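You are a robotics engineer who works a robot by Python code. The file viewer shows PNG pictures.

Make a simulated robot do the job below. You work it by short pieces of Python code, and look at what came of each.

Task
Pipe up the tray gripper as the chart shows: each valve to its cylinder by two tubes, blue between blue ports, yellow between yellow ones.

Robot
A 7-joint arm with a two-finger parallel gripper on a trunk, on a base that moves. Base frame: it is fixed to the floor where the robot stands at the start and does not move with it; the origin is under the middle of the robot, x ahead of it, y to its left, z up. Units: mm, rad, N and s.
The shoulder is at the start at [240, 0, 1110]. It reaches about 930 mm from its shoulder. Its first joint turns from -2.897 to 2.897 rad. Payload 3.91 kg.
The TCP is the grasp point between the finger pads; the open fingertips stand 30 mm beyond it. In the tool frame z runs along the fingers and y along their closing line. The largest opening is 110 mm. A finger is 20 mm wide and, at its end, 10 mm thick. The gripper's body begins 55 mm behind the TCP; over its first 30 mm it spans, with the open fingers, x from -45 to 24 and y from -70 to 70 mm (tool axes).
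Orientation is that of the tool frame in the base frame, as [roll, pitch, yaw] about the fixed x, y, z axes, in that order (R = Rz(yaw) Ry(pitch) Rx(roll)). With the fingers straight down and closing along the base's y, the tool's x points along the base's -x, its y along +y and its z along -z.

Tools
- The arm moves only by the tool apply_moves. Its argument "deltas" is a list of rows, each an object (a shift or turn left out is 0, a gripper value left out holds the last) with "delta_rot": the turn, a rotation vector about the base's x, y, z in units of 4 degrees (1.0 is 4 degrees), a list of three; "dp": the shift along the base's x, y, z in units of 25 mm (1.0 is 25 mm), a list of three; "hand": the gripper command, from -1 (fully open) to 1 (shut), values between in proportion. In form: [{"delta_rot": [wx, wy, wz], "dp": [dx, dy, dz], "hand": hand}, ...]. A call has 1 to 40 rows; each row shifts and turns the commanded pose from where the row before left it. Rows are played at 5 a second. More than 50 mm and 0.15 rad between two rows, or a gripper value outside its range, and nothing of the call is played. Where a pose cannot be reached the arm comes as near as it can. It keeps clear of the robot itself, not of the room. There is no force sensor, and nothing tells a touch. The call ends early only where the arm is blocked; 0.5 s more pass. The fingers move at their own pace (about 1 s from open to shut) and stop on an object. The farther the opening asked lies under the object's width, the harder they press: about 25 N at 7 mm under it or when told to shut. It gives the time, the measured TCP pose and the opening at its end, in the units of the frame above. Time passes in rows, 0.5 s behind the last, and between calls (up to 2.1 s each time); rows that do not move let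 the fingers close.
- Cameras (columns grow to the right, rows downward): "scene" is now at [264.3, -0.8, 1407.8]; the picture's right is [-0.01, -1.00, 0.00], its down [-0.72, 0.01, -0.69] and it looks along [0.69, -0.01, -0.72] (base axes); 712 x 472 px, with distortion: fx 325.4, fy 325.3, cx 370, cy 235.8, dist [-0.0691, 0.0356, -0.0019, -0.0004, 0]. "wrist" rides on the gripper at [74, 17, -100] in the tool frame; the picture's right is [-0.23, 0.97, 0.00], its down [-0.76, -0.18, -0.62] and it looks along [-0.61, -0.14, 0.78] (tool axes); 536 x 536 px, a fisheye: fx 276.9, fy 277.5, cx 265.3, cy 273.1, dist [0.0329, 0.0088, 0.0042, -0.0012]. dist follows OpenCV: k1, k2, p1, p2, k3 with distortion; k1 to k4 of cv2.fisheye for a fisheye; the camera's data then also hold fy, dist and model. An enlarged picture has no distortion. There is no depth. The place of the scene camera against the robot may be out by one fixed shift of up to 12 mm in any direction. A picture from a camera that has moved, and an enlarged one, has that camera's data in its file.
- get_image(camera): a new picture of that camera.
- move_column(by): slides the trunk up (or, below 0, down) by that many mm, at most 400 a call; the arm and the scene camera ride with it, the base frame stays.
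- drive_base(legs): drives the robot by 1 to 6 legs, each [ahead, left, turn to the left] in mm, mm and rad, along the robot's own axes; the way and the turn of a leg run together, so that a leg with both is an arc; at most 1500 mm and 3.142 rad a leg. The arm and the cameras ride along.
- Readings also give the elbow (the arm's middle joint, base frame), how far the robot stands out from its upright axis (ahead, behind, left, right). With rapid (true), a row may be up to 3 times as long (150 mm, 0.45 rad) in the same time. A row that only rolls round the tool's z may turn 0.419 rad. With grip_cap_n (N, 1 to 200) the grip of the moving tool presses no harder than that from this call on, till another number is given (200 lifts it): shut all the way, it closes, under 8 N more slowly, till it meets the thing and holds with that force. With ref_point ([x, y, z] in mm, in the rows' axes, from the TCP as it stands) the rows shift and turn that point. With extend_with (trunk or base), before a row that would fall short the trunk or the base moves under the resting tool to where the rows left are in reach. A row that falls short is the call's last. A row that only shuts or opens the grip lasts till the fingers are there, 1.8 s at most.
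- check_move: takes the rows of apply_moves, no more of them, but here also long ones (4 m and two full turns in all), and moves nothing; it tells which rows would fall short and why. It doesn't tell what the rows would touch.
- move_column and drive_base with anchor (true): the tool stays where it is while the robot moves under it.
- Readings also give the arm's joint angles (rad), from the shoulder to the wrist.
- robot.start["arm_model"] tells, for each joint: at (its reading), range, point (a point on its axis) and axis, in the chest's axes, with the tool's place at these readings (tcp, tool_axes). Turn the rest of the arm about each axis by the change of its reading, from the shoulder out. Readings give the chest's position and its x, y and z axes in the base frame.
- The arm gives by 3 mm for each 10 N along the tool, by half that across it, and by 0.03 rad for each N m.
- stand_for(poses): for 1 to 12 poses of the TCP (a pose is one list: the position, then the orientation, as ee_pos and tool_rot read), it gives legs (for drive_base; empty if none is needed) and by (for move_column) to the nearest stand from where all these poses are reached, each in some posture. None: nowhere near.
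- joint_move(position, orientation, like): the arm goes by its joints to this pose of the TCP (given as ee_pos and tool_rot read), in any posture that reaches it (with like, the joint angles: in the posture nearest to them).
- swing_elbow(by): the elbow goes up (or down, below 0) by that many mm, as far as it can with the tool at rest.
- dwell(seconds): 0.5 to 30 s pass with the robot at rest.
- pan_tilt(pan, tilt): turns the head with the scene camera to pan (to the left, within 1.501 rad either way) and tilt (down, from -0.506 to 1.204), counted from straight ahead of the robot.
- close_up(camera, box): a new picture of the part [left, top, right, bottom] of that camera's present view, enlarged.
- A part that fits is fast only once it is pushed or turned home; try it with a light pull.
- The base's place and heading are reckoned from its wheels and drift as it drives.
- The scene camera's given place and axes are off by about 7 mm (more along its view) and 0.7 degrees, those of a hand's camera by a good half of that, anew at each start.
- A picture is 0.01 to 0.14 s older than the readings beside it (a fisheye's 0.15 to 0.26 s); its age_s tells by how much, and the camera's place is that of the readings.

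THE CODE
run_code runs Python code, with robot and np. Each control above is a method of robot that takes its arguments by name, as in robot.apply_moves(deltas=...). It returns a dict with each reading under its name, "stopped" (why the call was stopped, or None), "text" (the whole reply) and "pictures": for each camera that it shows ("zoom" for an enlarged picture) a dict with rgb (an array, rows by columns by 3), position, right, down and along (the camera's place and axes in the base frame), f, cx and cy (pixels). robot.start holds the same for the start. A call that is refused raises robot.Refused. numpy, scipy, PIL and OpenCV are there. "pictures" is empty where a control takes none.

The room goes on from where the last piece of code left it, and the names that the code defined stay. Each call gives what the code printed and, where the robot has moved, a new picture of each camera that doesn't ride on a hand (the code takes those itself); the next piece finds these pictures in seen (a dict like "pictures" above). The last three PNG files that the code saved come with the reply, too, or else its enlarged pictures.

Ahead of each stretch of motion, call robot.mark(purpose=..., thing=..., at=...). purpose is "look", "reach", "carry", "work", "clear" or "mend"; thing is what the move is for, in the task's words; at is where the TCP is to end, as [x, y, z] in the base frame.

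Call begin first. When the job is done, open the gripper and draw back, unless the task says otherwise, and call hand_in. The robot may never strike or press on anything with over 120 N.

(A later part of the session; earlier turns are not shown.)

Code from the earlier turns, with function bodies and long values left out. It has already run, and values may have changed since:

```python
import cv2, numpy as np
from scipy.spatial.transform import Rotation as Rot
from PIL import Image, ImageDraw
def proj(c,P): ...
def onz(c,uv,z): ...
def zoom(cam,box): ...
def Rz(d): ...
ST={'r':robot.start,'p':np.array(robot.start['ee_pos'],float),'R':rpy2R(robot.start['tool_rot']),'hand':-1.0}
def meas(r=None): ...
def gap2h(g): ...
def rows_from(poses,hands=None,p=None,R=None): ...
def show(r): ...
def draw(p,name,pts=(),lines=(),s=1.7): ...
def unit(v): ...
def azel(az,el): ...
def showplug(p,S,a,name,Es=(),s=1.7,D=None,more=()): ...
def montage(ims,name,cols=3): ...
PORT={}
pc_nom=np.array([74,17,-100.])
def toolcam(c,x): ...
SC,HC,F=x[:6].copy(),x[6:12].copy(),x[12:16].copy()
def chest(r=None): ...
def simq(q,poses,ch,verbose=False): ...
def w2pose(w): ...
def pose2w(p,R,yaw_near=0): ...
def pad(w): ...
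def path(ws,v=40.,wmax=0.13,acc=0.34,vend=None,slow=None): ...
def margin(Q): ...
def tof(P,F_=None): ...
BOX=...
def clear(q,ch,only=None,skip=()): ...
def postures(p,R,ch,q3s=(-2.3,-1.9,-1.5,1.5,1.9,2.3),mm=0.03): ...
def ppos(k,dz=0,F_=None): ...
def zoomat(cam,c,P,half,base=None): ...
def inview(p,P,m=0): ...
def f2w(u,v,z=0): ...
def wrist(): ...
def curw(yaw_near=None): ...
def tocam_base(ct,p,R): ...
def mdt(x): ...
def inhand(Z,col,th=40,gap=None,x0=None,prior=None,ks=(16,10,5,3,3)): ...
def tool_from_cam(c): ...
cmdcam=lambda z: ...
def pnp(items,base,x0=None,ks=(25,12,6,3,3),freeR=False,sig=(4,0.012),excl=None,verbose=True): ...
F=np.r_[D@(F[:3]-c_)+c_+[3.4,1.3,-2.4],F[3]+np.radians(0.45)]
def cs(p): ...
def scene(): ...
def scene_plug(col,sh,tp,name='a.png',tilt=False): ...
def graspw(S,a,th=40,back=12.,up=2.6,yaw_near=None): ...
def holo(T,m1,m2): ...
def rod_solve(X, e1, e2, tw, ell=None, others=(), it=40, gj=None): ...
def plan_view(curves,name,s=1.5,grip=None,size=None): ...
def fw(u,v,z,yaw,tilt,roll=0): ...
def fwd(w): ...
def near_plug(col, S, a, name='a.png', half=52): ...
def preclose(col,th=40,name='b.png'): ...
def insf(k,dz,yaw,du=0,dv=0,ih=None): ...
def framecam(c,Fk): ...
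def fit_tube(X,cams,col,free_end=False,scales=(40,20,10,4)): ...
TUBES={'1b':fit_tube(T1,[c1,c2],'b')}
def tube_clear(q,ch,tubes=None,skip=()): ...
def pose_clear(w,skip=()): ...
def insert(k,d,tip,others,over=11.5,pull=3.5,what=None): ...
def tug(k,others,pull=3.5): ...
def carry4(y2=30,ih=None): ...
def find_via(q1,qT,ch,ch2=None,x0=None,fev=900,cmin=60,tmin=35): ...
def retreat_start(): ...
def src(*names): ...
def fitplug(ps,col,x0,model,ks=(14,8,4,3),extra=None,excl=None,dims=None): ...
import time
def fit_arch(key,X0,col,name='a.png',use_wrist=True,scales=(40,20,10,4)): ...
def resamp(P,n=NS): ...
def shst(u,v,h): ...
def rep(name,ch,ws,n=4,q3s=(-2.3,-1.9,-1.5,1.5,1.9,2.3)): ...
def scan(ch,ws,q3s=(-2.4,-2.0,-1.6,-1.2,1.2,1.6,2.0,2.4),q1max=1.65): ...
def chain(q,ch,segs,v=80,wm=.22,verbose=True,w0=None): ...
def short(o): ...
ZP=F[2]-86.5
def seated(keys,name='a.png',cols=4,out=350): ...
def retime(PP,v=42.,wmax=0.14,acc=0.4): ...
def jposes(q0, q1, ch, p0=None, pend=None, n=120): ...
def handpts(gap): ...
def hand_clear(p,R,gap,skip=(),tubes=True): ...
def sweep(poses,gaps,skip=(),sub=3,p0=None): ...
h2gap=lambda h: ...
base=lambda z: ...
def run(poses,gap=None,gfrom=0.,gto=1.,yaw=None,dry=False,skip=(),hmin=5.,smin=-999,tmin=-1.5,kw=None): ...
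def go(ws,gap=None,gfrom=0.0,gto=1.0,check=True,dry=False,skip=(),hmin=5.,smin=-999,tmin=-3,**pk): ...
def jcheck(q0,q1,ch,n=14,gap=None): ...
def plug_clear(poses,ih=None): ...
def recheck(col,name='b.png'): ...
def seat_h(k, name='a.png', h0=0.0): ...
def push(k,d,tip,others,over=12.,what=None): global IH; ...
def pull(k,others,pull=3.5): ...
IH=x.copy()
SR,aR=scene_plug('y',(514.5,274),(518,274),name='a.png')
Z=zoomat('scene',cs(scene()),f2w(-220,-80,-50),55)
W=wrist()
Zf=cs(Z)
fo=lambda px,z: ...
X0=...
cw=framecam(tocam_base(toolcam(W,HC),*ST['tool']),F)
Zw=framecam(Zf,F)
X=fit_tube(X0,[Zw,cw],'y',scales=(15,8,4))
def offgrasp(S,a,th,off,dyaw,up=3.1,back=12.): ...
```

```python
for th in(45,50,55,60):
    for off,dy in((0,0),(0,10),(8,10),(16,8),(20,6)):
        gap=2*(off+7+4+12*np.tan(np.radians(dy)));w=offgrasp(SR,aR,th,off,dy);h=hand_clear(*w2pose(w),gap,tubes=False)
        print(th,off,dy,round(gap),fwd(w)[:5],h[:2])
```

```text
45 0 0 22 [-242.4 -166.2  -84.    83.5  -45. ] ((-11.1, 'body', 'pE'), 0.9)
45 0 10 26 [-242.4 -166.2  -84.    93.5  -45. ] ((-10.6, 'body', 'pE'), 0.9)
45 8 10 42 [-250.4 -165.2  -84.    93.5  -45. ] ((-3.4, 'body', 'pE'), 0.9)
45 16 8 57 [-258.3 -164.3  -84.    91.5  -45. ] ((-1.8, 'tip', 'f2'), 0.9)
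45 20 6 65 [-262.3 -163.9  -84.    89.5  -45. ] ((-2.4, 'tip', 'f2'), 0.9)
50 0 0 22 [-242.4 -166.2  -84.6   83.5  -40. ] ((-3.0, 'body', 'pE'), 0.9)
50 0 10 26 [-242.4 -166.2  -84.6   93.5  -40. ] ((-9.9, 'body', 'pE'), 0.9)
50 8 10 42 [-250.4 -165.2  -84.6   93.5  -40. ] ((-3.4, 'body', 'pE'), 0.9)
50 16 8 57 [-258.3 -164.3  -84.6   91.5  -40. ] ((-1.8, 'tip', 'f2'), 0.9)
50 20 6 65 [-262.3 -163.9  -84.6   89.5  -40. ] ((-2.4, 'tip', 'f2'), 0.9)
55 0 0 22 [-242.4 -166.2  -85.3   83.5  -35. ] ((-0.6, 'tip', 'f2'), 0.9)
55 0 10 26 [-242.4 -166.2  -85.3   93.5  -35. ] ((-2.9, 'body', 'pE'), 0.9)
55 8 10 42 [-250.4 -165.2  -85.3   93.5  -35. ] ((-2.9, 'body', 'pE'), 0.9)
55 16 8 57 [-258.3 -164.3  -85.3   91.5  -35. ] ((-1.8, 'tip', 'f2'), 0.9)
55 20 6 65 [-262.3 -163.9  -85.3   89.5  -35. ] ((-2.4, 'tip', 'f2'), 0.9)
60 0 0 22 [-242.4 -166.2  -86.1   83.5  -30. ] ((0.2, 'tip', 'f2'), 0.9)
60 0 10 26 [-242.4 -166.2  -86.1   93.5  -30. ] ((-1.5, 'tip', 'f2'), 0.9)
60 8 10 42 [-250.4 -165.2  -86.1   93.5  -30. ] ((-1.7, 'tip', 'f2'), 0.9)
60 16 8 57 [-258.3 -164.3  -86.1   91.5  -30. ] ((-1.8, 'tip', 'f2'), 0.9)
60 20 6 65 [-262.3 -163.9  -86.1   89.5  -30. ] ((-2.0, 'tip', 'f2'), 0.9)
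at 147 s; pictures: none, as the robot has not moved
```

```python
def ihn(th,back=12.5,up=2.9):
    t=np.radians(th);up=up+10*(np.cos(t)-np.cos(np.radians(40)));return np.r_[np.array([0,-.3,30])+back*np.array([np.sin(t),0,np.cos(t)])+up*np.array([-np.cos(t),0,np.sin(t)]),t,0]
TY=TUBES.pop('1y')
for th in(50,52,54,56):
    w1=offgrasp(SR,aR,th,9,-2,back=3.5);w2=offgrasp(SR,aR,th,9,-2,back=12.5)
    print(th,hand_clear(*w2pose(w1),40,tubes=False)[:2],hand_clear(*w2pose(w2),24,tubes=False)[:2])
    for yw in(50,60,70,80,90,110,130,150):
        h=hand_clear(*w2pose(pad(insf('1y',-0.5,yw,ih=ihn(th)))),22,skip=('valves',));h2=hand_clear(*w2pose(pad(insf('1y',-0.5,yw,ih=ihn(th)))),13,tubes=False)
        print('    1y yaw',yw,h[0],h[2],h2[0])
```

```text
50 ((1.4, 'finger', 'fbeam'), 0.9) ((-3.0, 'body', 'pE'), 0.9)
    1y yaw 50 (-0.9, 'finger', 'plug 1b') (3, 'finger', '1b') (3.6, 'finger', 'plug 1b')
    1y yaw 60 (1.8, 'tip', 'coils') (8, 'finger', '1b') (4.3, 'tip', 'valves')
    1y yaw 70 (-0.6, 'tip', 'coils') (11, 'finger', '1b') (3.7, 'tip', 'coils')
    1y yaw 80 (-2.0, 'tip', 'coils') (13, 'body', '4y') (2.0, 'tip', 'coils')
    1y yaw 90 (-3.7, 'tip', 'coils') (1, 'body', '4y') (0.8, 'tip', 'coils')
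    1y yaw 110 (-3.7, 'tip', 'coils') (1, 'body', '4y') (-1.0, 'tip', 'coils')
    1y yaw 130 (-3.7, 'tip', 'coils') (0, 'body', '4y') (-0.8, 'tip', 'coils')
    1y yaw 150 (-0.8, 'tip', 'coils') (-1, 'body', '4y') (-0.8, 'tip', 'coils')
52 ((2.0, 'finger', 'fbeam'), 0.9) ((0.1, 'body', 'pE'), 0.9)
    1y yaw 50 (-0.9, 'finger', 'plug 1b') (4, 'finger', '1b') (3.5, 'finger', 'plug 1b')
    1y yaw 60 (1.6, 'tip', 'coils') (8, 'finger', '1b') (4.1, 'tip', 'valves')
    1y yaw 70 (-0.7, 'tip', 'coils') (11, 'finger', '1b') (3.5, 'tip', 'coils')
    1y yaw 80 (-2.1, 'tip', 'coils') (11, 'body', '4y') (1.9, 'tip', 'coils')
    1y yaw 90 (-3.7, 'tip', 'coils') (2, 'body', '4y') (0.8, 'tip', 'coils')
    1y yaw 110 (-3.9, 'tip', 'coils') (2, 'body', '4y') (-1.2, 'tip', 'coils')
    1y yaw 130 (-3.7, 'tip', 'coils') (1, 'body', '4y') (-1.2, 'tip', 'coils')
    1y yaw 150 (-1.2, 'tip', 'coils') (1, 'body', '4y') (-0.6, 'tip', 'coils')
54 ((2.2, 'finger', 'fbeam'), 0.9) ((1.2, 'finger', 'f2'), 0.9)
    1y yaw 50 (-1.0, 'finger', 'plug 1b') (5, 'finger', '1b') (3.5, 'finger', 'plug 1b')
    1y yaw 60 (1.4, 'tip', 'coils') (8, 'finger', '1b') (3.9, 'tip', 'valves')
    1y yaw 70 (-0.9, 'tip', 'coils') (11, 'finger', '1b') (3.4, 'tip', 'coils')
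    1y yaw 80 (-2.2, 'tip', 'coils') (9, 'body', '4y') (1.9, 'tip', 'coils')
    1y yaw 90 (-3.7, 'tip', 'coils') (1, 'body', '4y') (0.8, 'tip', 'coils')
    1y yaw 110 (-4.1, 'tip', 'coils') (2, 'body', '4y') (-3.0, 'cam', 'coils')
    1y yaw 130 (-3.4, 'tip', 'coils') (1, 'body', '4y') (-1.5, 'tip', 'coils')
    1y yaw 150 (-1.5, 'tip', 'coils') (1, 'body', '4y') (-0.2, 'tip', 'coils')
56 ((2.4, 'finger', 'fbeam'), 0.9) ((1.6, 'finger', 'f2'), 0.9)
    1y yaw 50 (-1.0, 'finger', 'plug 1b') (4, 'finger', '1b') (3.5, 'finger', 'plug 1b')
    1y yaw 60 (1.2, 'tip', 'coils') (8, 'finger', '1b') (3.7, 'tip', 'valves')
    1y yaw 70 (-1.0, 'tip', 'coils') (11, 'body', '4y') (-0.5, 'cam', 'valves')
    1y yaw 80 (-2.3, 'tip', 'coils') (7, 'body', '4y') (-0.5, 'cam', 'valves')
    1y yaw 90 (-3.7, 'tip', 'coils') (2, 'body', '4y') (-0.5, 'cam', 'valves')
    1y yaw 110 (-8.5, 'cam', 'coils') (2, 'body', '4y') (-8.5, 'cam', 'coils')
    1y yaw 130 (-3.0, 'tip', 'coils') (0, 'body', '4y') (-1.8, 'tip', 'coils')
    1y yaw 150 (-1.8, 'tip', 'coils') (0, 'finger', '4y') (0.2, 'tip', 'coils')
at 147 s; pictures: none, as the robot has not moved
```

```python
res=[]
for th in(52,54,55,56):
  for off in(8,11,14,17):
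    for dy in(-2,0,2,4,6):
        gap=2*(off+7+3.5+max(0,10*np.tan(np.radians(dy))));w1=offgrasp(SR,aR,th,off,dy,back=3.5);w2=offgrasp(SR,aR,th,off,dy,back=12.5)
        h1=hand_clear(*w2pose(w1),gap,tubes=False)[0];h2=hand_clear(*w2pose(w2),22,tubes=False)[0];res.append((min(h1[0],h2[0]),th,off,dy,round(gap),h1,h2))
for r_ in sorted(res,reverse=True)[:14]: print(r_)
```

```text
(4.2, 56, 17, 0, 55, (4.2, 'finger', 'fbeam'), (4.2, 'body', 'pE'))
(4.2, 56, 14, 0, 49, (4.2, 'finger', 'fbeam'), (4.6, 'body', 'pE'))
(3.4, 56, 11, 0, 43, (4.2, 'finger', 'fbeam'), (3.4, 'finger', 'f2'))
(3.2, 55, 14, 0, 49, (4.1, 'finger', 'fbeam'), (3.2, 'body', 'pE'))
(3.2, 55, 11, 0, 43, (4.1, 'finger', 'fbeam'), (3.2, 'body', 'pE'))
(3.0, 56, 17, 2, 56, (3.7, 'finger', 'f2'), (3.0, 'body', 'pE'))
(3.0, 56, 17, -2, 55, (3.0, 'finger', 'fbeam'), (6.0, 'body', 'pE'))
(3.0, 56, 11, 2, 44, (3.9, 'finger', 'f2'), (3.0, 'body', 'pE'))
(2.9, 56, 14, -2, 49, (2.9, 'finger', 'fbeam'), (5.6, 'finger', 'f2'))
(2.9, 56, 11, -2, 43, (2.9, 'finger', 'fbeam'), (2.9, 'finger', 'f2'))
(2.9, 55, 17, 0, 55, (4.1, 'finger', 'fbeam'), (2.9, 'body', 'pE'))
(2.8, 55, 17, -2, 55, (2.8, 'finger', 'fbeam'), (4.5, 'body', 'pE'))
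(2.8, 55, 14, -2, 49, (2.8, 'finger', 'fbeam'), (4.4, 'body', 'pE'))
(2.7, 56, 14, 2, 50, (3.8, 'finger', 'f2'), (2.7, 'body', 'pE'))
at 147 s; pictures: none, as the robot has not moved
```

```python
TUBES['1y']=resamp([[-189,180,30],[-191,172,60],[-198,130,72],[-200,87,52],[-203,54,28],[-211,35,2],[-218,11,-28],[-225,-14,-56],[-230,-48,-80],[-238,-79,-90],[-241,-117,-89],[-241,-148,-87]])
def blend(Ps,k=14):
    # round the corners of a dense list of poses
    from scipy.ndimage import gaussian_filter1d
    c=np.array([max(np.linalg.norm(Ps[i+1][0]-Ps[i][0])/42,np.linalg.norm(Rot.from_matrix(Ps[i+1][1]@Ps[i][1].T).as_rotvec())/.14) for i in range(len(Ps)-1)])+1e-6
    L=np.r_[0,np.cumsum(c)];s=np.linspace(0,L[-1],max(int(L[-1]*12),30));Qn=Rot.from_matrix([p[1] for p in Ps]).as_quat()
    for i in range(1,len(Qn)):
        if Qn[i]@Qn[i-1]<0: Qn[i]*=-1
    X=np.c_[np.array([p[0] for p in Ps]),Qn];X=np.array([np.interp(s,L,X[:,j]) for j in range(7)]).T;m=min(4*k,len(X)-1)
    Xe=np.vstack([2*X[0]-X[m:0:-1],X,2*X[-1]-X[-2:-m-2:-1]]);Y=gaussian_filter1d(Xe,k,axis=0,mode='nearest')[m:-m];Y[0],Y[-1]=X[0],X[-1]
    return [(y[:3],Rot.from_quat(y[3:]).as_matrix()) for y in Y]
def dense(ws): return [w2pose(pad(ws[0]))]+path(ws,v=5,wmax=.02,acc=50)
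def transit(ws0,qT,ws1,q0=None,ch=None,k=8,**kw):
    # Cartesian way out, joint-space middle, Cartesian way in, all in one flowing list of poses
    ch=ch or chest();A=dense(ws0);Q,E=simq(ST['r']['joint angles'] if q0 is None else q0,A[::3]+[A[-1]],ch);assert E.max()<1,E.max()
    B=dense(ws1) if len(ws1)>1 else [w2pose(pad(ws1[0]))]
    return retime(blend(A+jposes(Q[-1],qT,ch,p0=A[-1],pend=B[0])[1:]+B[1:],k),**kw)
def letgo(poses,w0,gap=24,gap2=None,gfrom=.4,gto=.8,yaw=None,dry=False,skip=(),hmin=3.):
    p0,R0_=w2pose(w0);n=len(poses);ch=chest();Q,E=simq(ST['r']['joint angles'],poses,ch);c=min(clear(q_,ch,'arm') for q_ in Q);tc=min(tube_clear(q_,ch,skip=skip) for q_ in Q)
    gs=[gap+((gap2 or gap)-gap)*float(np.clip(((i+1)/n-gfrom)/(gto-gfrom),0,1)) for i in range(n)]
    rows=rows_from([(p0,R0_),(p0,R0_)]+list(poses),[None,gap2h(gap)]+[gap2h(g) if (i and g!=gs[i-1]) else None for i,g in enumerate(gs)]);rows[1]={'hand':gap2h(gap)}
    txt=robot.check_move(deltas=rows)['text'] if len(rows)<=40 else 'too many rows'
    H,Tb,So=sweep(poses,gs,skip,p0=(p0,R0_));H2,_,So2=sweep(poses[3:],gs[3:],(),p0=poses[2])
    print('rows',len(rows),'| sim err %.1f'%E.max(),'marg',margin(Q).min(0).round(2),'end',Q[-1].round(2),'\n  hand',H,H2,'table',Tb,'tubes',So,So2,'| arm',round(c[0]),c[1:],'tubes',tc,'|',txt[:300])
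    if dry: return Q
    assert txt.startswith('every row'),txt
    assert min(H[0],H2[0])>=hmin and Tb>0 and c[0]>8
    r=robot.apply_moves(deltas=rows);ST['r']=r;ST['p'],ST['R']=poses[-1];ST['hand']=gap2h(gs[-1]);show(r);print('   err',meas(r)[0]-ST['p'])
    if yaw is not None: ST['yaw']=yaw+np.degrees(F[3])
    if r['stopped']: ST['p'],ST['R']=meas(r);raise RuntimeError(r['stopped'])
    return r
w_,zt=retreat_start();print(fwd(w_))
w1=offgrasp(SR,aR,55.5,13,0,back=3.5);wp=w1+np.r_[Rz(np.degrees(F[3]))@[-6,4,62],0,0,0];wp0=w1+np.r_[Rz(np.degrees(F[3]))@[-22,15,135],0,0,0]
ch=chest()
for qT in [q_ for q_ in postures(*w2pose(wp0),ch,(-1.7,-2.0),0.1) if q_[5]>0]:
    P=transit([w_,fw(-212,196,50,-35,40),fw(-270,190,120,-40,36)],qT,[wp0,wp]);print(qT.round(2));Q=letgo(P,w_,24,47,dry=True,skip=('Cy','C','1y'))
```

```text
[-186.8  177.4   11.5  -35.    40.     1.6]
[ 1.37  1.88 -1.7   1.95 -1.84  1.65  2.12]
rows 37 | sim err 0.0 marg [1.5  0.18 0.83 0.12 0.65 0.07 1.  ] end [ 1.34  1.48 -1.6   1.87 -2.21  1.85  2.  ] 
  hand (16.0, 'finger', 'D', 34) (16.0, 'finger', 'D', 31) table 62.9 tubes (33, 'finger', '1b', 0) (45, 'tip', '1y', 7) | arm 75 ('flange', 'E') tubes (37, 'finger', '1b') | every row is in reach
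at 147 s; pictures: scene
```

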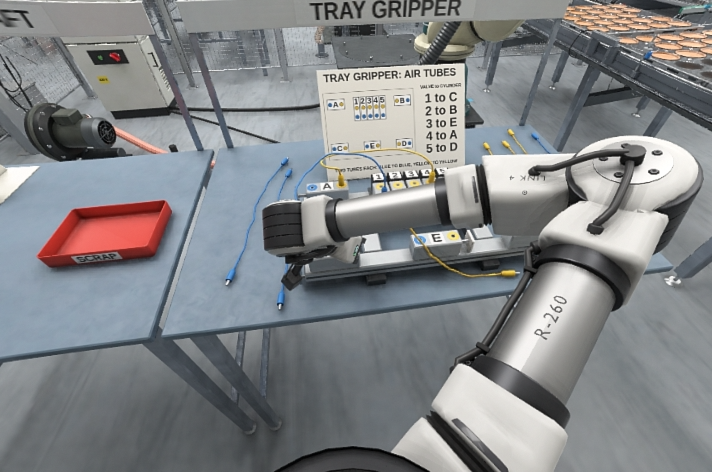

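```python
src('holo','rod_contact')
def sim_carry(X,port,poses,ih,others=(),tw=0.,it=25,every=1,ell=None):
    St,at=mdt(ih);D=Rz(-np.degrees(F[3]));A=np.r_[PORT[port],30.];out=[];X=X.copy()
    end=lambda p,R:(tof(p+R@(St-30*at)),D@R@at,D@R@unit(np.cross(at,np.cross([0,1,0],at))))
    e2=end(*poses[0]);X=X+np.outer(np.linspace(0,1,len(X))**3,e2[0]-X[-1]);E=np.diff(X,axis=0);T_=np.vstack([[0,0,1],E/np.linalg.norm(E,axis=1,keepdims=True),e2[1]])[None]
    h=holo(T_,np.array([1.,0,0]),e2[2])[0];s1=min([Rz(sg*np.degrees(h-tw))@[1.,0,0] for sg in(1,-1)],key=lambda s:abs((holo(T_,s,e2[2])[0]-tw+np.pi)%(2*np.pi)-np.pi))
    for i,(p,R) in enumerate(poses):
        e2=end(p,R);X=X+np.outer(np.linspace(0,1,len(X))**2,e2[0]-X[-1]);X,tw=rod_solve(X,(A,np.array([0,0,1.]),s1),e2,tw,ell,others,it=it if i<len(poses)-1 else 150);out.append(X.copy())
    return out,tw
def densetubes(skip=()): return [resamp(X,60) for k,X in TUBES.items() if k not in skip]
ih=ihn(55.5);w2=offgrasp(SR,aR,55.5,13,0,back=12.5)
def carry1(ih): return [w2+np.r_[Rz(np.degrees(F[3]))@[-12,12,95],0,0,0],fw(-255,20,160,85,-20),fw(-185,190,245,90,0),fw(-50,215,215,85,25),insf('1y',115,66,10,45,ih),insf('1y',60,60,0,5,ih),insf('1y',26,60,ih=ih)]
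P2=path([wp,w1,w2],v=20);Q2,E2=simq(Q[-1],P2,ch);print(E2.max(),Q2[-1].round(2))
P3=path([w2]+carry1(ih),v=38,slow=(0,1,.4));Q3_,E3=simq(Q2[-1],P3,ch);print(len(P3),E3.max(),margin(Q3_).min(0).round(2),Q3_[-1].round(2),sweep(P3,13,skip=('1y',),p0=P3[0]),min(tube_clear(q_,ch,skip=('1y',)) for q_ in Q3_))
t0=time.time();Xs,tw=sim_carry(TUBES['1y'],'Cy',[w2pose(w2)]+P3+path([insf('1y',26,60,ih=ih),insf('1y',0,60,ih=ih)]),ih,densetubes(('1y',)));print(time.time()-t0,np.degrees(tw))
plan_view([(TUBES['1b'],(0,0,255)),(TUBES['4y'],(200,160,0))]+[(X,(150,150,150)) for X in Xs[::5]]+[(Xs[-1],(255,0,0))],'a.png',s=1.2)
```

```text
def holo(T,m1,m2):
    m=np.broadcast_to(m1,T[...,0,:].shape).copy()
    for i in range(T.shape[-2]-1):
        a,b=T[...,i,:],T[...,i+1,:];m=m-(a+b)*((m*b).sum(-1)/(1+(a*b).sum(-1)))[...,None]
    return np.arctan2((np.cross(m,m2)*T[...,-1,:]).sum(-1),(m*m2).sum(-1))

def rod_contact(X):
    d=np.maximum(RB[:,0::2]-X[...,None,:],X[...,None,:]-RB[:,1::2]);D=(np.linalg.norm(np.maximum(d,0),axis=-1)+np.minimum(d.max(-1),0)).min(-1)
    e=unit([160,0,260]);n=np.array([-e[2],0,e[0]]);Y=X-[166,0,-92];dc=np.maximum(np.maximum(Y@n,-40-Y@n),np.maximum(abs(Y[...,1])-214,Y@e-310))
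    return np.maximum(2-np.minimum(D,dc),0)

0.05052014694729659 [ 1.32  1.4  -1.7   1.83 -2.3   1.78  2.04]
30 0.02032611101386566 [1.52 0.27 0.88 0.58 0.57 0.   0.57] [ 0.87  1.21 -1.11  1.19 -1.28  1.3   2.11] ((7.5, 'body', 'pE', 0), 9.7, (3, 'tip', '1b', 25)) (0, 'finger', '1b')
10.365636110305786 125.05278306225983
at 147 s; pictures: a.png
```

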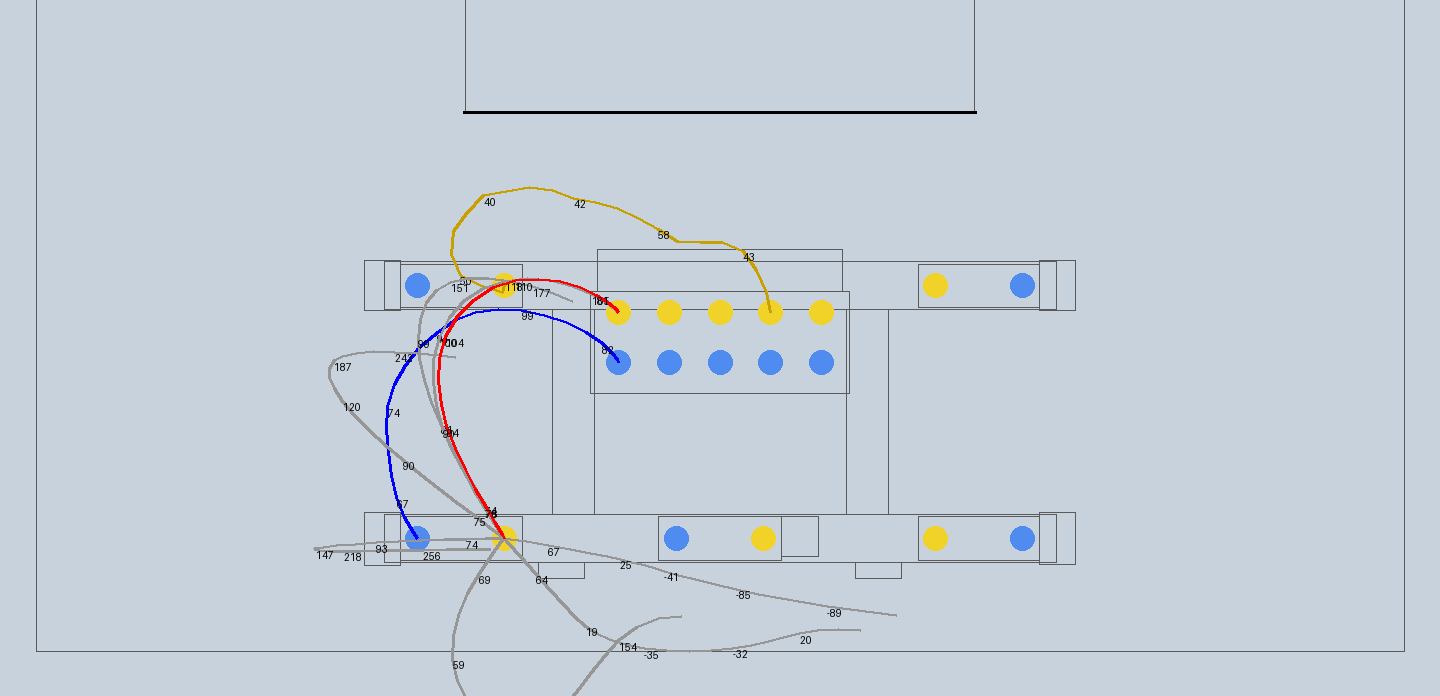

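```python
def carry1(ih,w2): return [w2+np.r_[Rz(np.degrees(F[3]))@[-10,14,100],0,8,0],fw(-250,10,200,85,-2),fw(-185,170,295,88,15),fw(-55,215,250,82,32),insf('1y',135,66,22,35,ih),insf('1y',62,60,5,2,ih),insf('1y',26,60,ih=ih)]
P3=path([w2]+carry1(ih,w2),v=38,slow=(0,1,.4));Q3_,E3=simq(Q2[-1],P3,ch);print(len(P3),E3.max(),margin(Q3_).min(0).round(2),Q3_[-1].round(2),sweep(P3,13,skip=('1y',),p0=P3[0]),min(tube_clear(q_,ch,skip=('1y',)) for q_ in Q3_))
if E3.max()<1:
    robot.mark(purpose='clear',thing='yellow plug in cylinder C',at=[float(v) for v in P[8][0]])
    # let go and draw back first; the same flowing path goes on to the next plug
    robot.mark(purpose='reach',thing='free plug of the yellow tube from cylinder C',at=[float(v) for v in w2pose(w2)[0]])
    r=letgo(P,w_,24,47,yaw=83.5,skip=('Cy','C','1y'))
    SR,aR=near_plug('y',SR,aR)
    W=wrist();Image.fromarray(W['rgb']).resize((1072,1072),Image.LANCZOS).save('b.png')
```

```text
30 0.018052922677039514 [1.5  0.31 0.88 0.68 0.58 0.01 0.62] [ 0.87  1.22 -1.12  1.19 -1.26  1.29  2.11] ((8.6, 'body', 'pE', 0), 9.7, (9, 'finger', '1b', 28)) (6, 'finger', '1b')
rows 37 | sim err 0.0 marg [1.5  0.18 0.83 0.12 0.65 0.07 1.  ] end [ 1.34  1.48 -1.6   1.87 -2.21  1.85  2.  ] 
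  hand (16.0, 'finger', 'D', 34) (16.0, 'finger', 'D', 31) table 62.9 tubes (33, 'finger', '1b', 0) (45, 'tip', '1y', 7) | arm 75 ('flange', 'E') tubes (37, 'finger', '1b') | every row is in reach
t 155.3 pos [649.5, -217.0, 942.1] rot [-3.13, -0.596, -1.569] gap 46.7 q [1.332, 1.667, -1.744, 1.88, -2.051, 1.67, 2.101] elbow [324.1, -245.7, 1179.7] chest [111.3, 101.4, 1150.5] stopped None
   err [-0.545  1.579  0.669]
plug [ 673.728 -244.302  853.046] az -89.4 el 0.4 e 0.08 n 230 frame [-240. -181.  -87.]
at 155 s; pictures: scene, a.png, b.png
```

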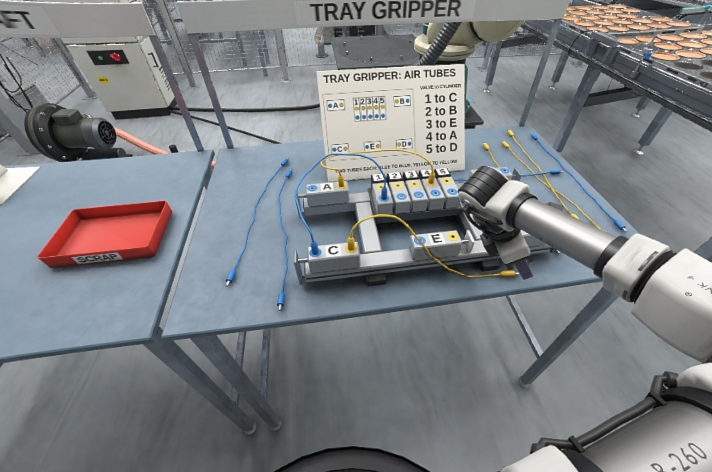

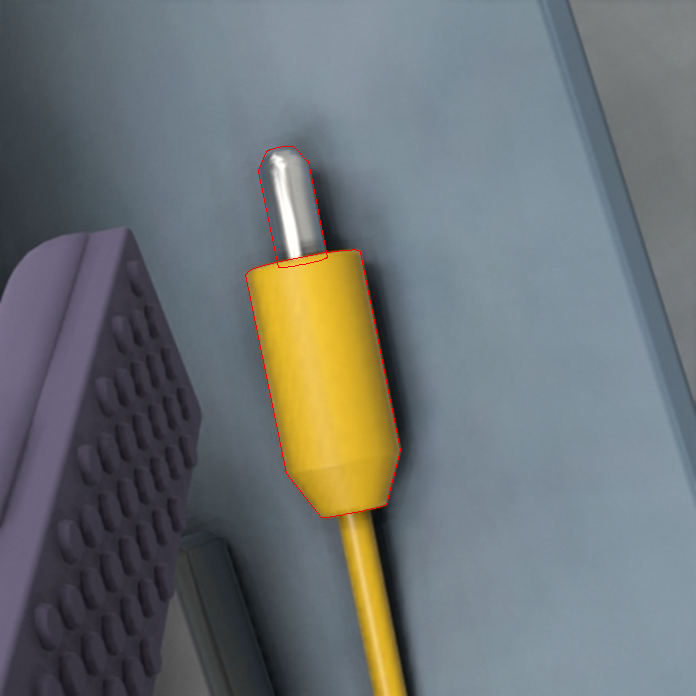

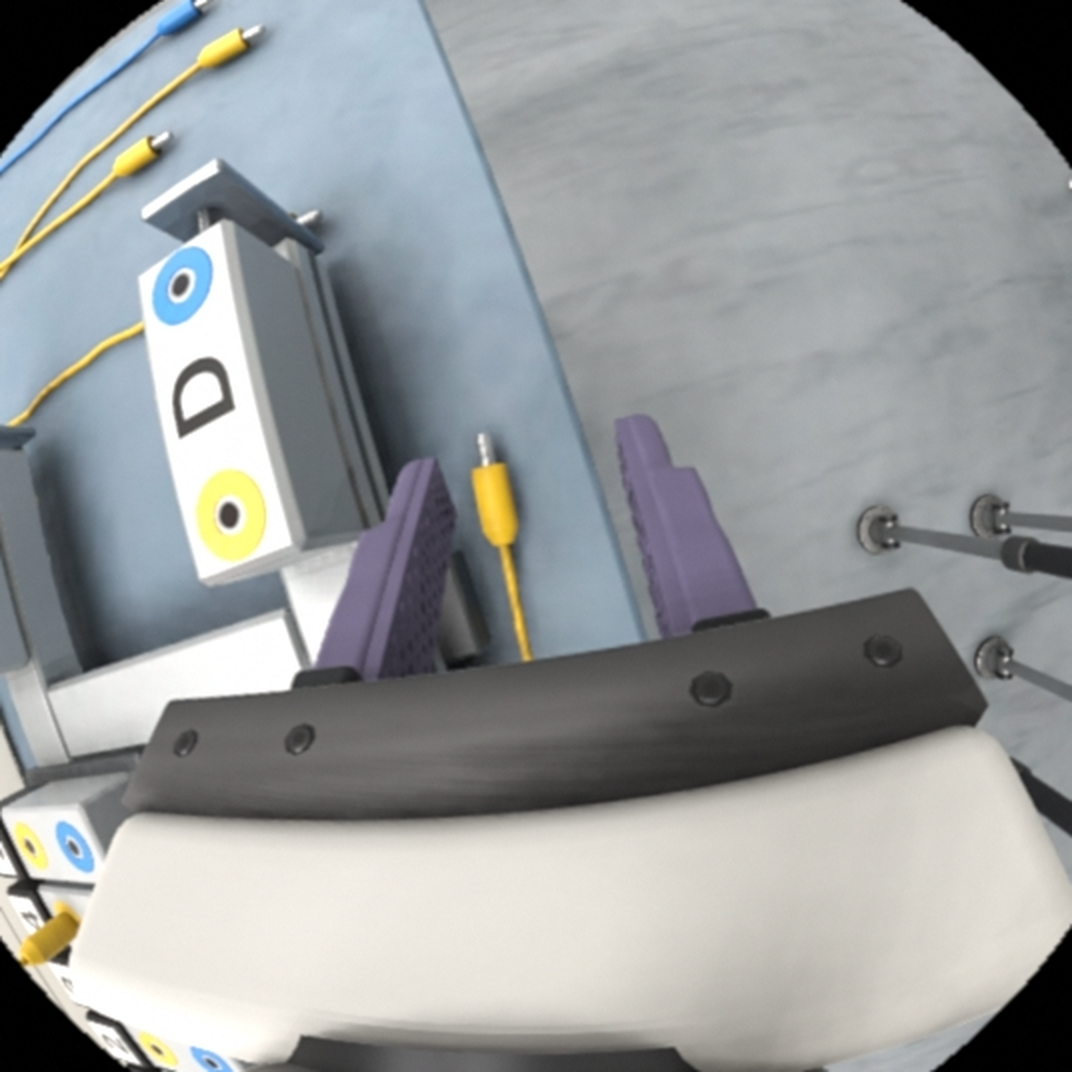

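```python
def anchor(keys,ks=(40,20,10,5,3,3)):
    global ZP
    W=wrist();cW=cmdcam(W);it=[(kk,zoomat('wrist',cW,ppos(kk),45)) for kk in keys if inview(cW,ppos(kk),25)]
    x,c0,Es=pnp(it,cmdcam,ks=ks);pt,Rt_=tool_from_cam(c0[0]);off=pt+30*Rt_[:,2]-ST['p']-30*ST['R'][:,2];print('tips - commanded',off,'turn',np.degrees(Rot.from_matrix(Rt_@ST['R'].T).as_rotvec()));return off
off=anchor(('Dy','Db','5b'))
F[:2]-=off[:2];print(tof(SR).round(1))
cW=cmdcam(wrist());fo=lambda px,z:tof(onz(cW,np.array(px)/2.,F[2]+z)).round(1).tolist()
print('foot',fo((458,552),-76),fo((488,650),-76),'beam',fo((300,548),-42),'edge',fo((570,390),-93.2),fo((640,625),-93.2))
aR=azel(np.arctan2(aR[1],aR[0]),0)
w1=offgrasp(SR,aR,55.5,13,0,back=3.5,up=3.4);w2=offgrasp(SR,aR,55.5,13,0,back=12.5,up=3.4)
print(fwd(w1),hand_clear(*w2pose(w1),47),hand_clear(*w2pose(w2),24))
Q,P=go([w1+np.r_[0,0,25,0,0,0],w1],v=14,dry=True)
```

```text
pnp [ 6.338  0.878 -2.205 -0.004 -0.004  0.007] [('Dy', 110, 0.4), ('Db', 111, 0.19), ('5b', 68, 0.17)]
tips - commanded [-5.842  2.373  1.456] turn [ 0.231 -0.223 -0.409]
[-245.3 -177.5  -87.1]
foot [-226.7, -149.9, -76.0] [-226.2, -111.3, -76.0] beam [-183.1, -167.7, -42.0] edge [-284.1, -197.4, -93.2] [-283.5, -100.9, -93.2]
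[-257.9 -172.6  -85.7   84.   -34.5    0. ] ((4.4, 'finger', 'f2'), 0.7, (14, 'tip', '1y')) ((3.0, 'body', 'pE'), 0.7, (3, 'tip', '1y'))
rows 8 | sim err 0.1 marg [1.54 0.5  0.72 0.7  0.72 0.33 0.89] end [ 1.28  1.59 -1.85  1.8  -2.15  1.6   2.12] 
  hand (4.4, 'finger', 'f2', 7) table 0.7 tubes (14, 'tip', '1y', 7) | arm 23 ('flange', 'pE') tubes (10, 'finger', '1y') | every row is in reach
at 155 s; pictures: scene, 512_zoom.png, 513_zoom.png, 514_zoom.png
```

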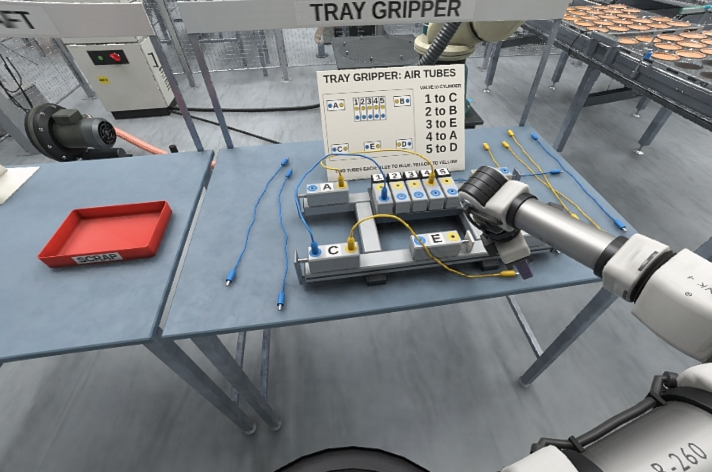

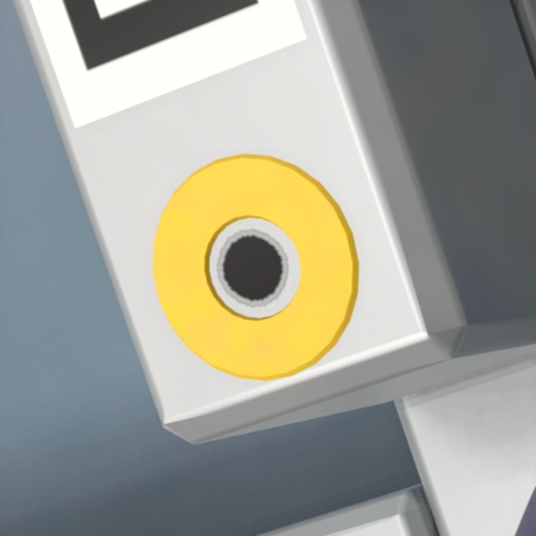

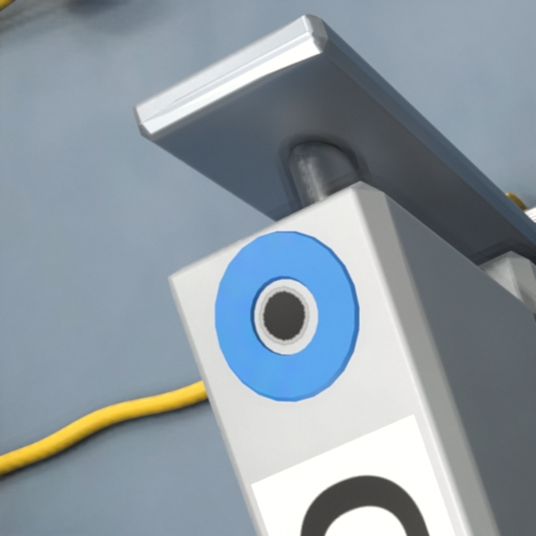

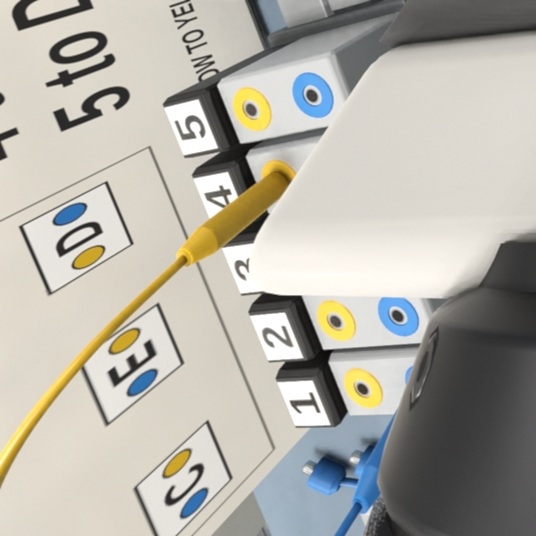

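```python
r=go([w1+np.r_[0,0,25,0,0,0],w1],v=14,hmin=3.5)
S2,a2=near_plug('y',SR,aR);print('tips',fwd(curw()),'plug',tof(S2).round(1))
W=wrist();Image.fromarray(W['rgb']).resize((1072,1072),Image.LANCZOS).save('b.png')
Z=zoomat('scene',cs(scene()),f2w(-230,-120,-50),39);Image.fromarray(Z['rgb']).resize((1068,712),Image.LANCZOS).save('c.png')
```

```text
rows 8 | sim err 0.1 marg [1.54 0.5  0.72 0.7  0.72 0.33 0.89] end [ 1.28  1.59 -1.85  1.8  -2.15  1.6   2.12] 
  hand (4.4, 'finger', 'f2', 7) table 0.7 tubes (14, 'tip', '1y', 7) | arm 23 ('flange', 'pE') tubes (10, 'finger', '1y') | every row is in reach
t 157.1 pos [659.5, -222.4, 880.2] rot [-3.128, -0.596, -1.561] gap 46.0 q [1.293, 1.585, -1.841, 1.808, -2.149, 1.595, 2.115] elbow [334.4, -240.0, 1149.8] chest [111.1, 101.5, 1150.6] stopped None
   err [-1.018  1.544  1.027] [ 0.358 -0.64   0.411]
plug [ 673.123 -244.224  851.985] az -89.6 el 1.1 e 0.15 n 324 frame [-246. -177.  -88.]
tips [-257.9 -172.6  -85.7   84.   -34.5    0. ] plug [-245.9 -177.3  -88.1]
at 157 s; pictures: scene, a.png, b.png, c.png
```

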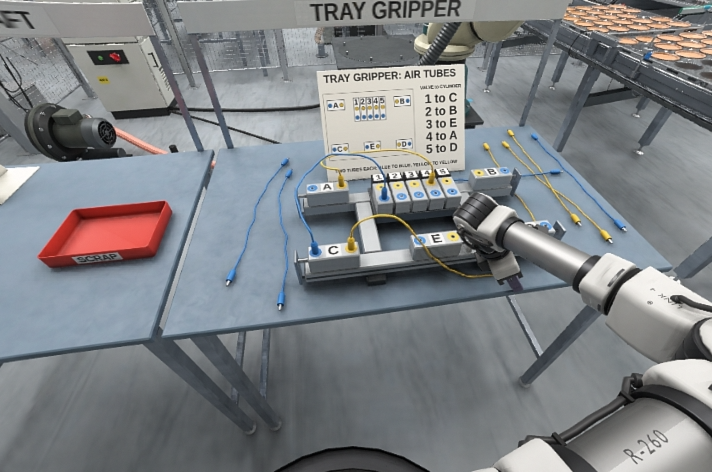

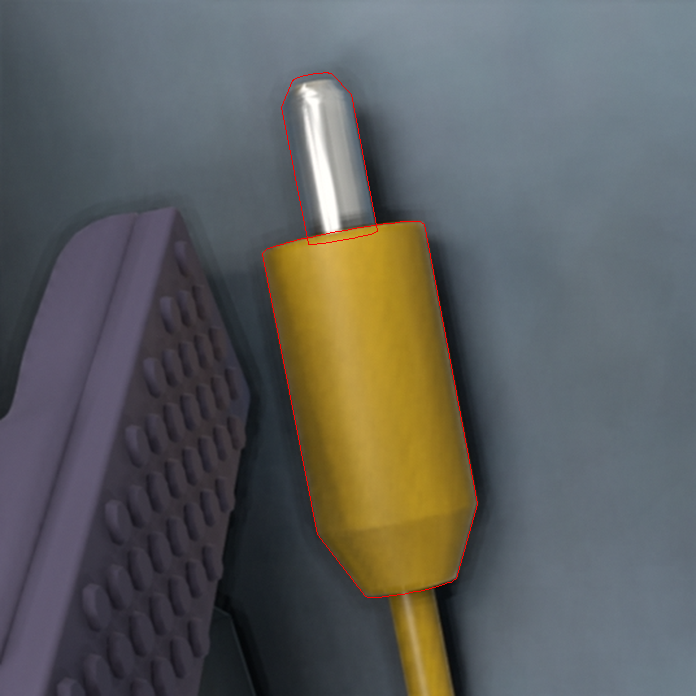

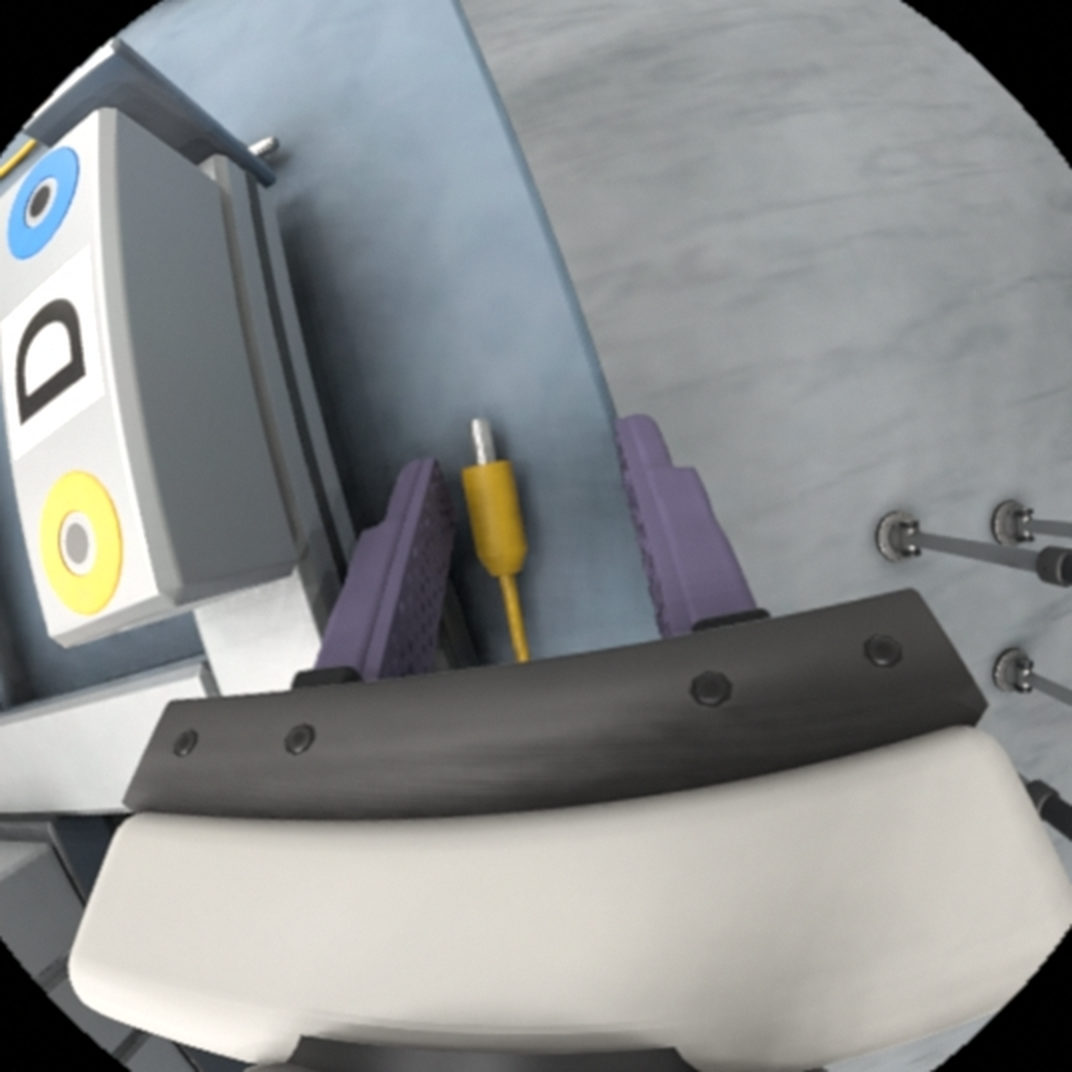

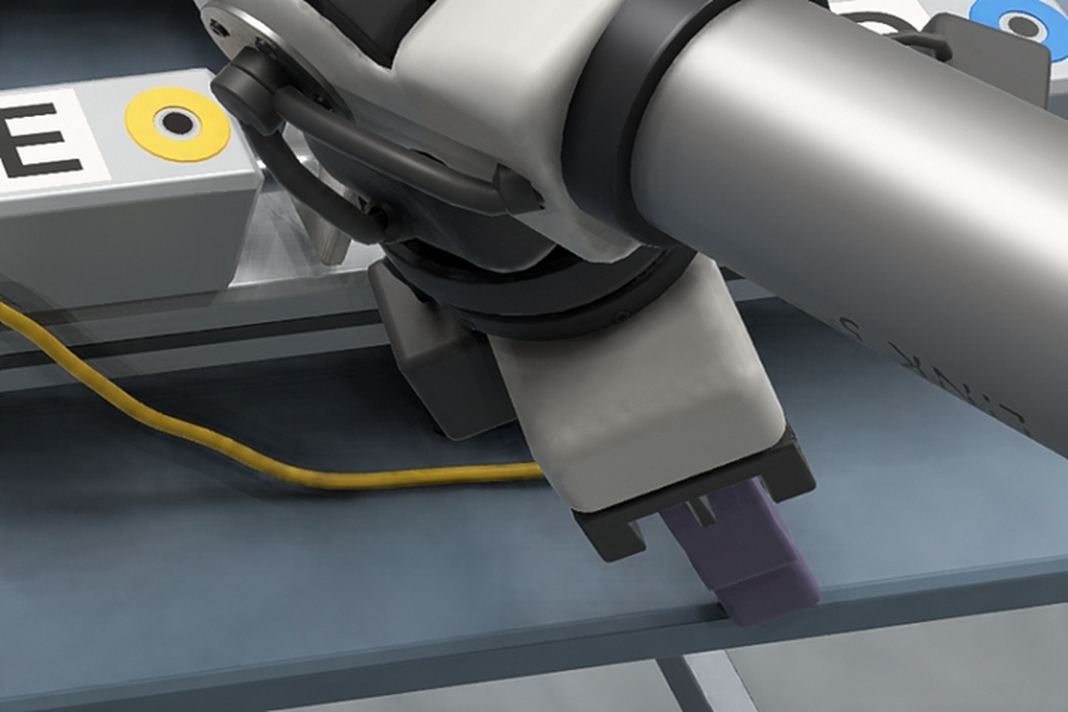

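```python
w2=offgrasp(S2,aR,55.5,13,0,back=12.3,up=3.5);w2[:2]+=(w1[:2]-w2[:2])-((w1[:2]-w2[:2])@aR[:2])*aR[:2];print(fwd(w2))
p2,R2=w2pose(w2);P=[(ST['p'],ST['R']),((ST['p']+p2)/2,ST['R']),(p2,ST['R'])]
rows=rows_from(P,[gap2h(25),None,None]);rows[0]={'hand':gap2h(25)}
r=robot.apply_moves(deltas=rows);ST['r']=r;ST['p']=p2;ST['hand']=gap2h(25);show(r)
x=preclose('y',th=55.5,name='a.png')
```

```text
[-257.  -163.8  -86.6   84.   -34.5    0. ]
t 158.6 pos [658.6, -216.4, 880.9] rot [-3.136, -0.605, -1.559] gap 25.2 q [1.285, 1.585, -1.845, 1.82, -2.154, 1.611, 2.133] elbow [338.7, -239.7, 1149.0] chest [111.0, 101.3, 1150.5] stopped None
in hand: shoulder [ 9.12  -5.098 38.861] angle 55.57 side -2.22 | tips 12.7 behind shoulder, axis 2.2 below tips, y at grip -4.40 e 0.34 302
at 159 s; pictures: scene, a.png
```

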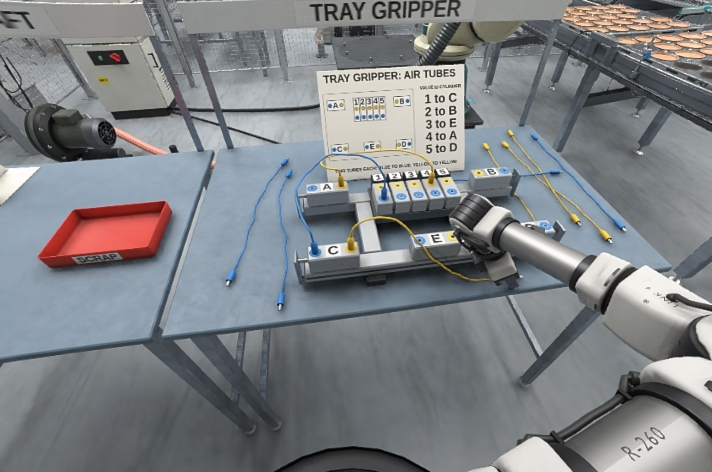

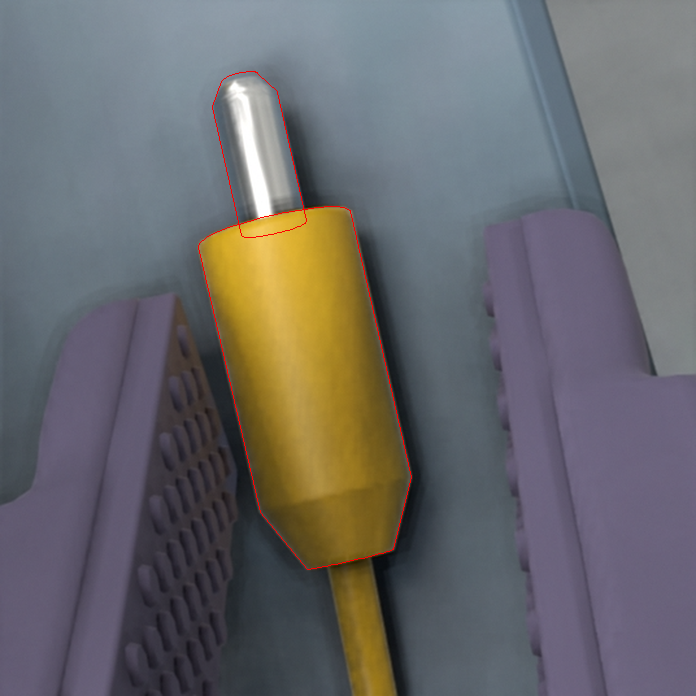

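```python
def shut(col,xp,d=None):
    global IH
    rows=[{'hand':gap2h(0)}]
    if d is not None and np.linalg.norm(d)>0.3: rows=[{'dp':[float(v)/25 for v in d]}]+rows;ST['p']=ST['p']+d
    r=robot.apply_moves(deltas=rows);ST['r']=r;ST['hand']=gap2h(0);show(r)
    Zh=zoom('wrist',[210,180,320,290]);x0=xp.copy();x0[1]=-0.3;x0[4]=-0.005
    if d is not None: x0[[0,2]]-=(ST['R'].T@d)[[0,2]]*.8
    x,E,c=inhand(Zh,col,x0=x0,ks=(20,12,6,3,3),prior=lambda x:np.array([(x[3]-xp[3])/np.radians(.7),(np.linalg.norm(x[:3]-pc_nom)-np.linalg.norm(x0[:3]-pc_nom))/.4,(x[4]+.008)/.01]));showplug(c,*mdt(x),'b.png',s=1.3,Es=E[::6]);IH=x;return x
x=shut('y',x,np.array([0,0,-1.3])+0.5*aR)
```

```text
t 159.4 pos [657.6, -215.0, 879.9] rot [3.141, -0.605, -1.554] gap 12.7 q [1.283, 1.585, -1.845, 1.819, -2.147, 1.616, 2.133] elbow [337.0, -240.7, 1146.1] chest [111.8, 101.9, 1151.2] stopped None
in hand: shoulder [12.706 -0.122 40.085] angle 55.93 side -0.11 | tips 16.2 behind shoulder, axis 1.2 below tips, y at grip -0.09 e 0.27 159
at 159 s; pictures: scene, b.png
```

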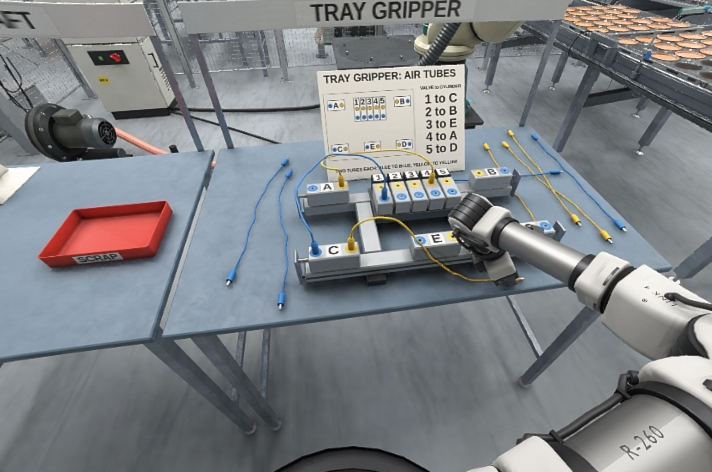

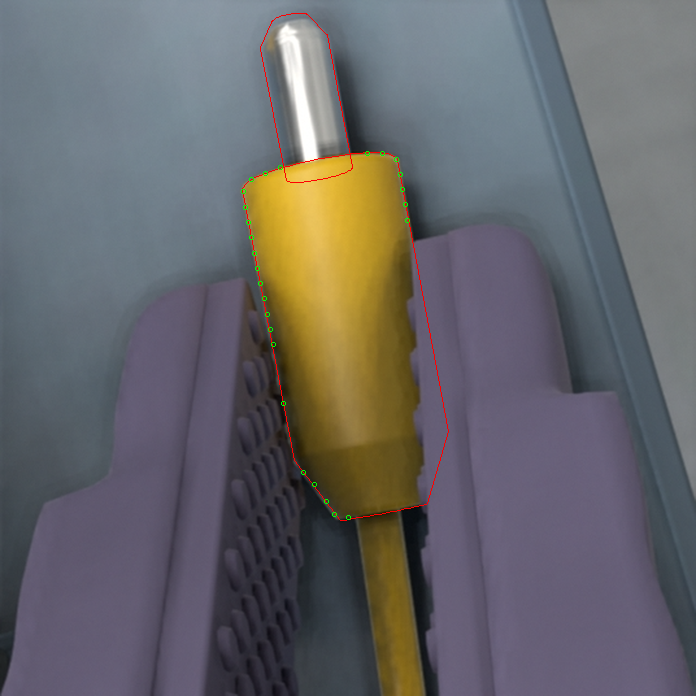

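```python
F[:2]+=off[:2]*0.0
w2=curw();ws=carry1(IH,w2)
Q,P=go(ws,v=38,slow=(0,1.2,.35),dry=True,skip=('1y',));print(plug_clear(P))
print([hand_clear(*w2pose(pad(insf('1y',-0.5,yw))),20,skip=('1y',)) for yw in(55,60,65)])
for i in range(0,len(P),4): print(fwd(pose2w(*P[i],80)).round().astype(int),Q[i].round(2))
```

```text
rows 31 | sim err 0.0 marg [1.49 0.25 0.73 0.7  0.73 0.09 0.68] end [ 0.88  1.28 -1.2   1.14 -1.16  1.25  2.06] 
  hand (3.8, 'body', 'pE', 0) table 1.3 tubes (9, 'finger', '1b', 30) | arm 28 ('flange', 'pE') tubes (6, 'finger', '1b') | every row is in reach
(np.float64(12.0), 'valves', 30)
[((2.5, 'finger', 'plug 1b'), 95.4, (8, 'finger', '1b')), ((3.2, 'tip', 'coils'), 95.4, (9, 'finger', '1b')), ((1.9, 'tip', 'coils'), 95.4, (10, 'finger', '1b'))]
[-258 -164  -79   84  -34    0] [ 1.29  1.59 -1.83  1.82 -2.13  1.62  2.12]
[-266 -139   43   84  -23    0] [ 1.37  1.71 -1.55  1.85 -1.8   1.72  2.  ]
[-256  -42  157   85   -8    0] [ 1.29  1.79 -1.28  1.8  -1.42  1.87  2.07]
[-233   78  250   86    5    0] [ 1.1   1.87 -1.11  1.68 -1.13  1.92  2.25]
[-153  191  289   87   20    0] [ 0.79  1.88 -1.12  1.39 -1.03  1.83  2.31]
[-26 200 230  79  39   0] [ 0.61  1.7  -1.17  1.03 -1.07  1.61  2.19]
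[ 19 109 136  64  56   0] [ 0.75  1.44 -1.13  1.   -1.08  1.37  2.08]
[ 2 84 64 60 56  0] [ 0.87  1.31 -1.19  1.14 -1.15  1.26  2.09]
at 159 s; pictures: scene
```

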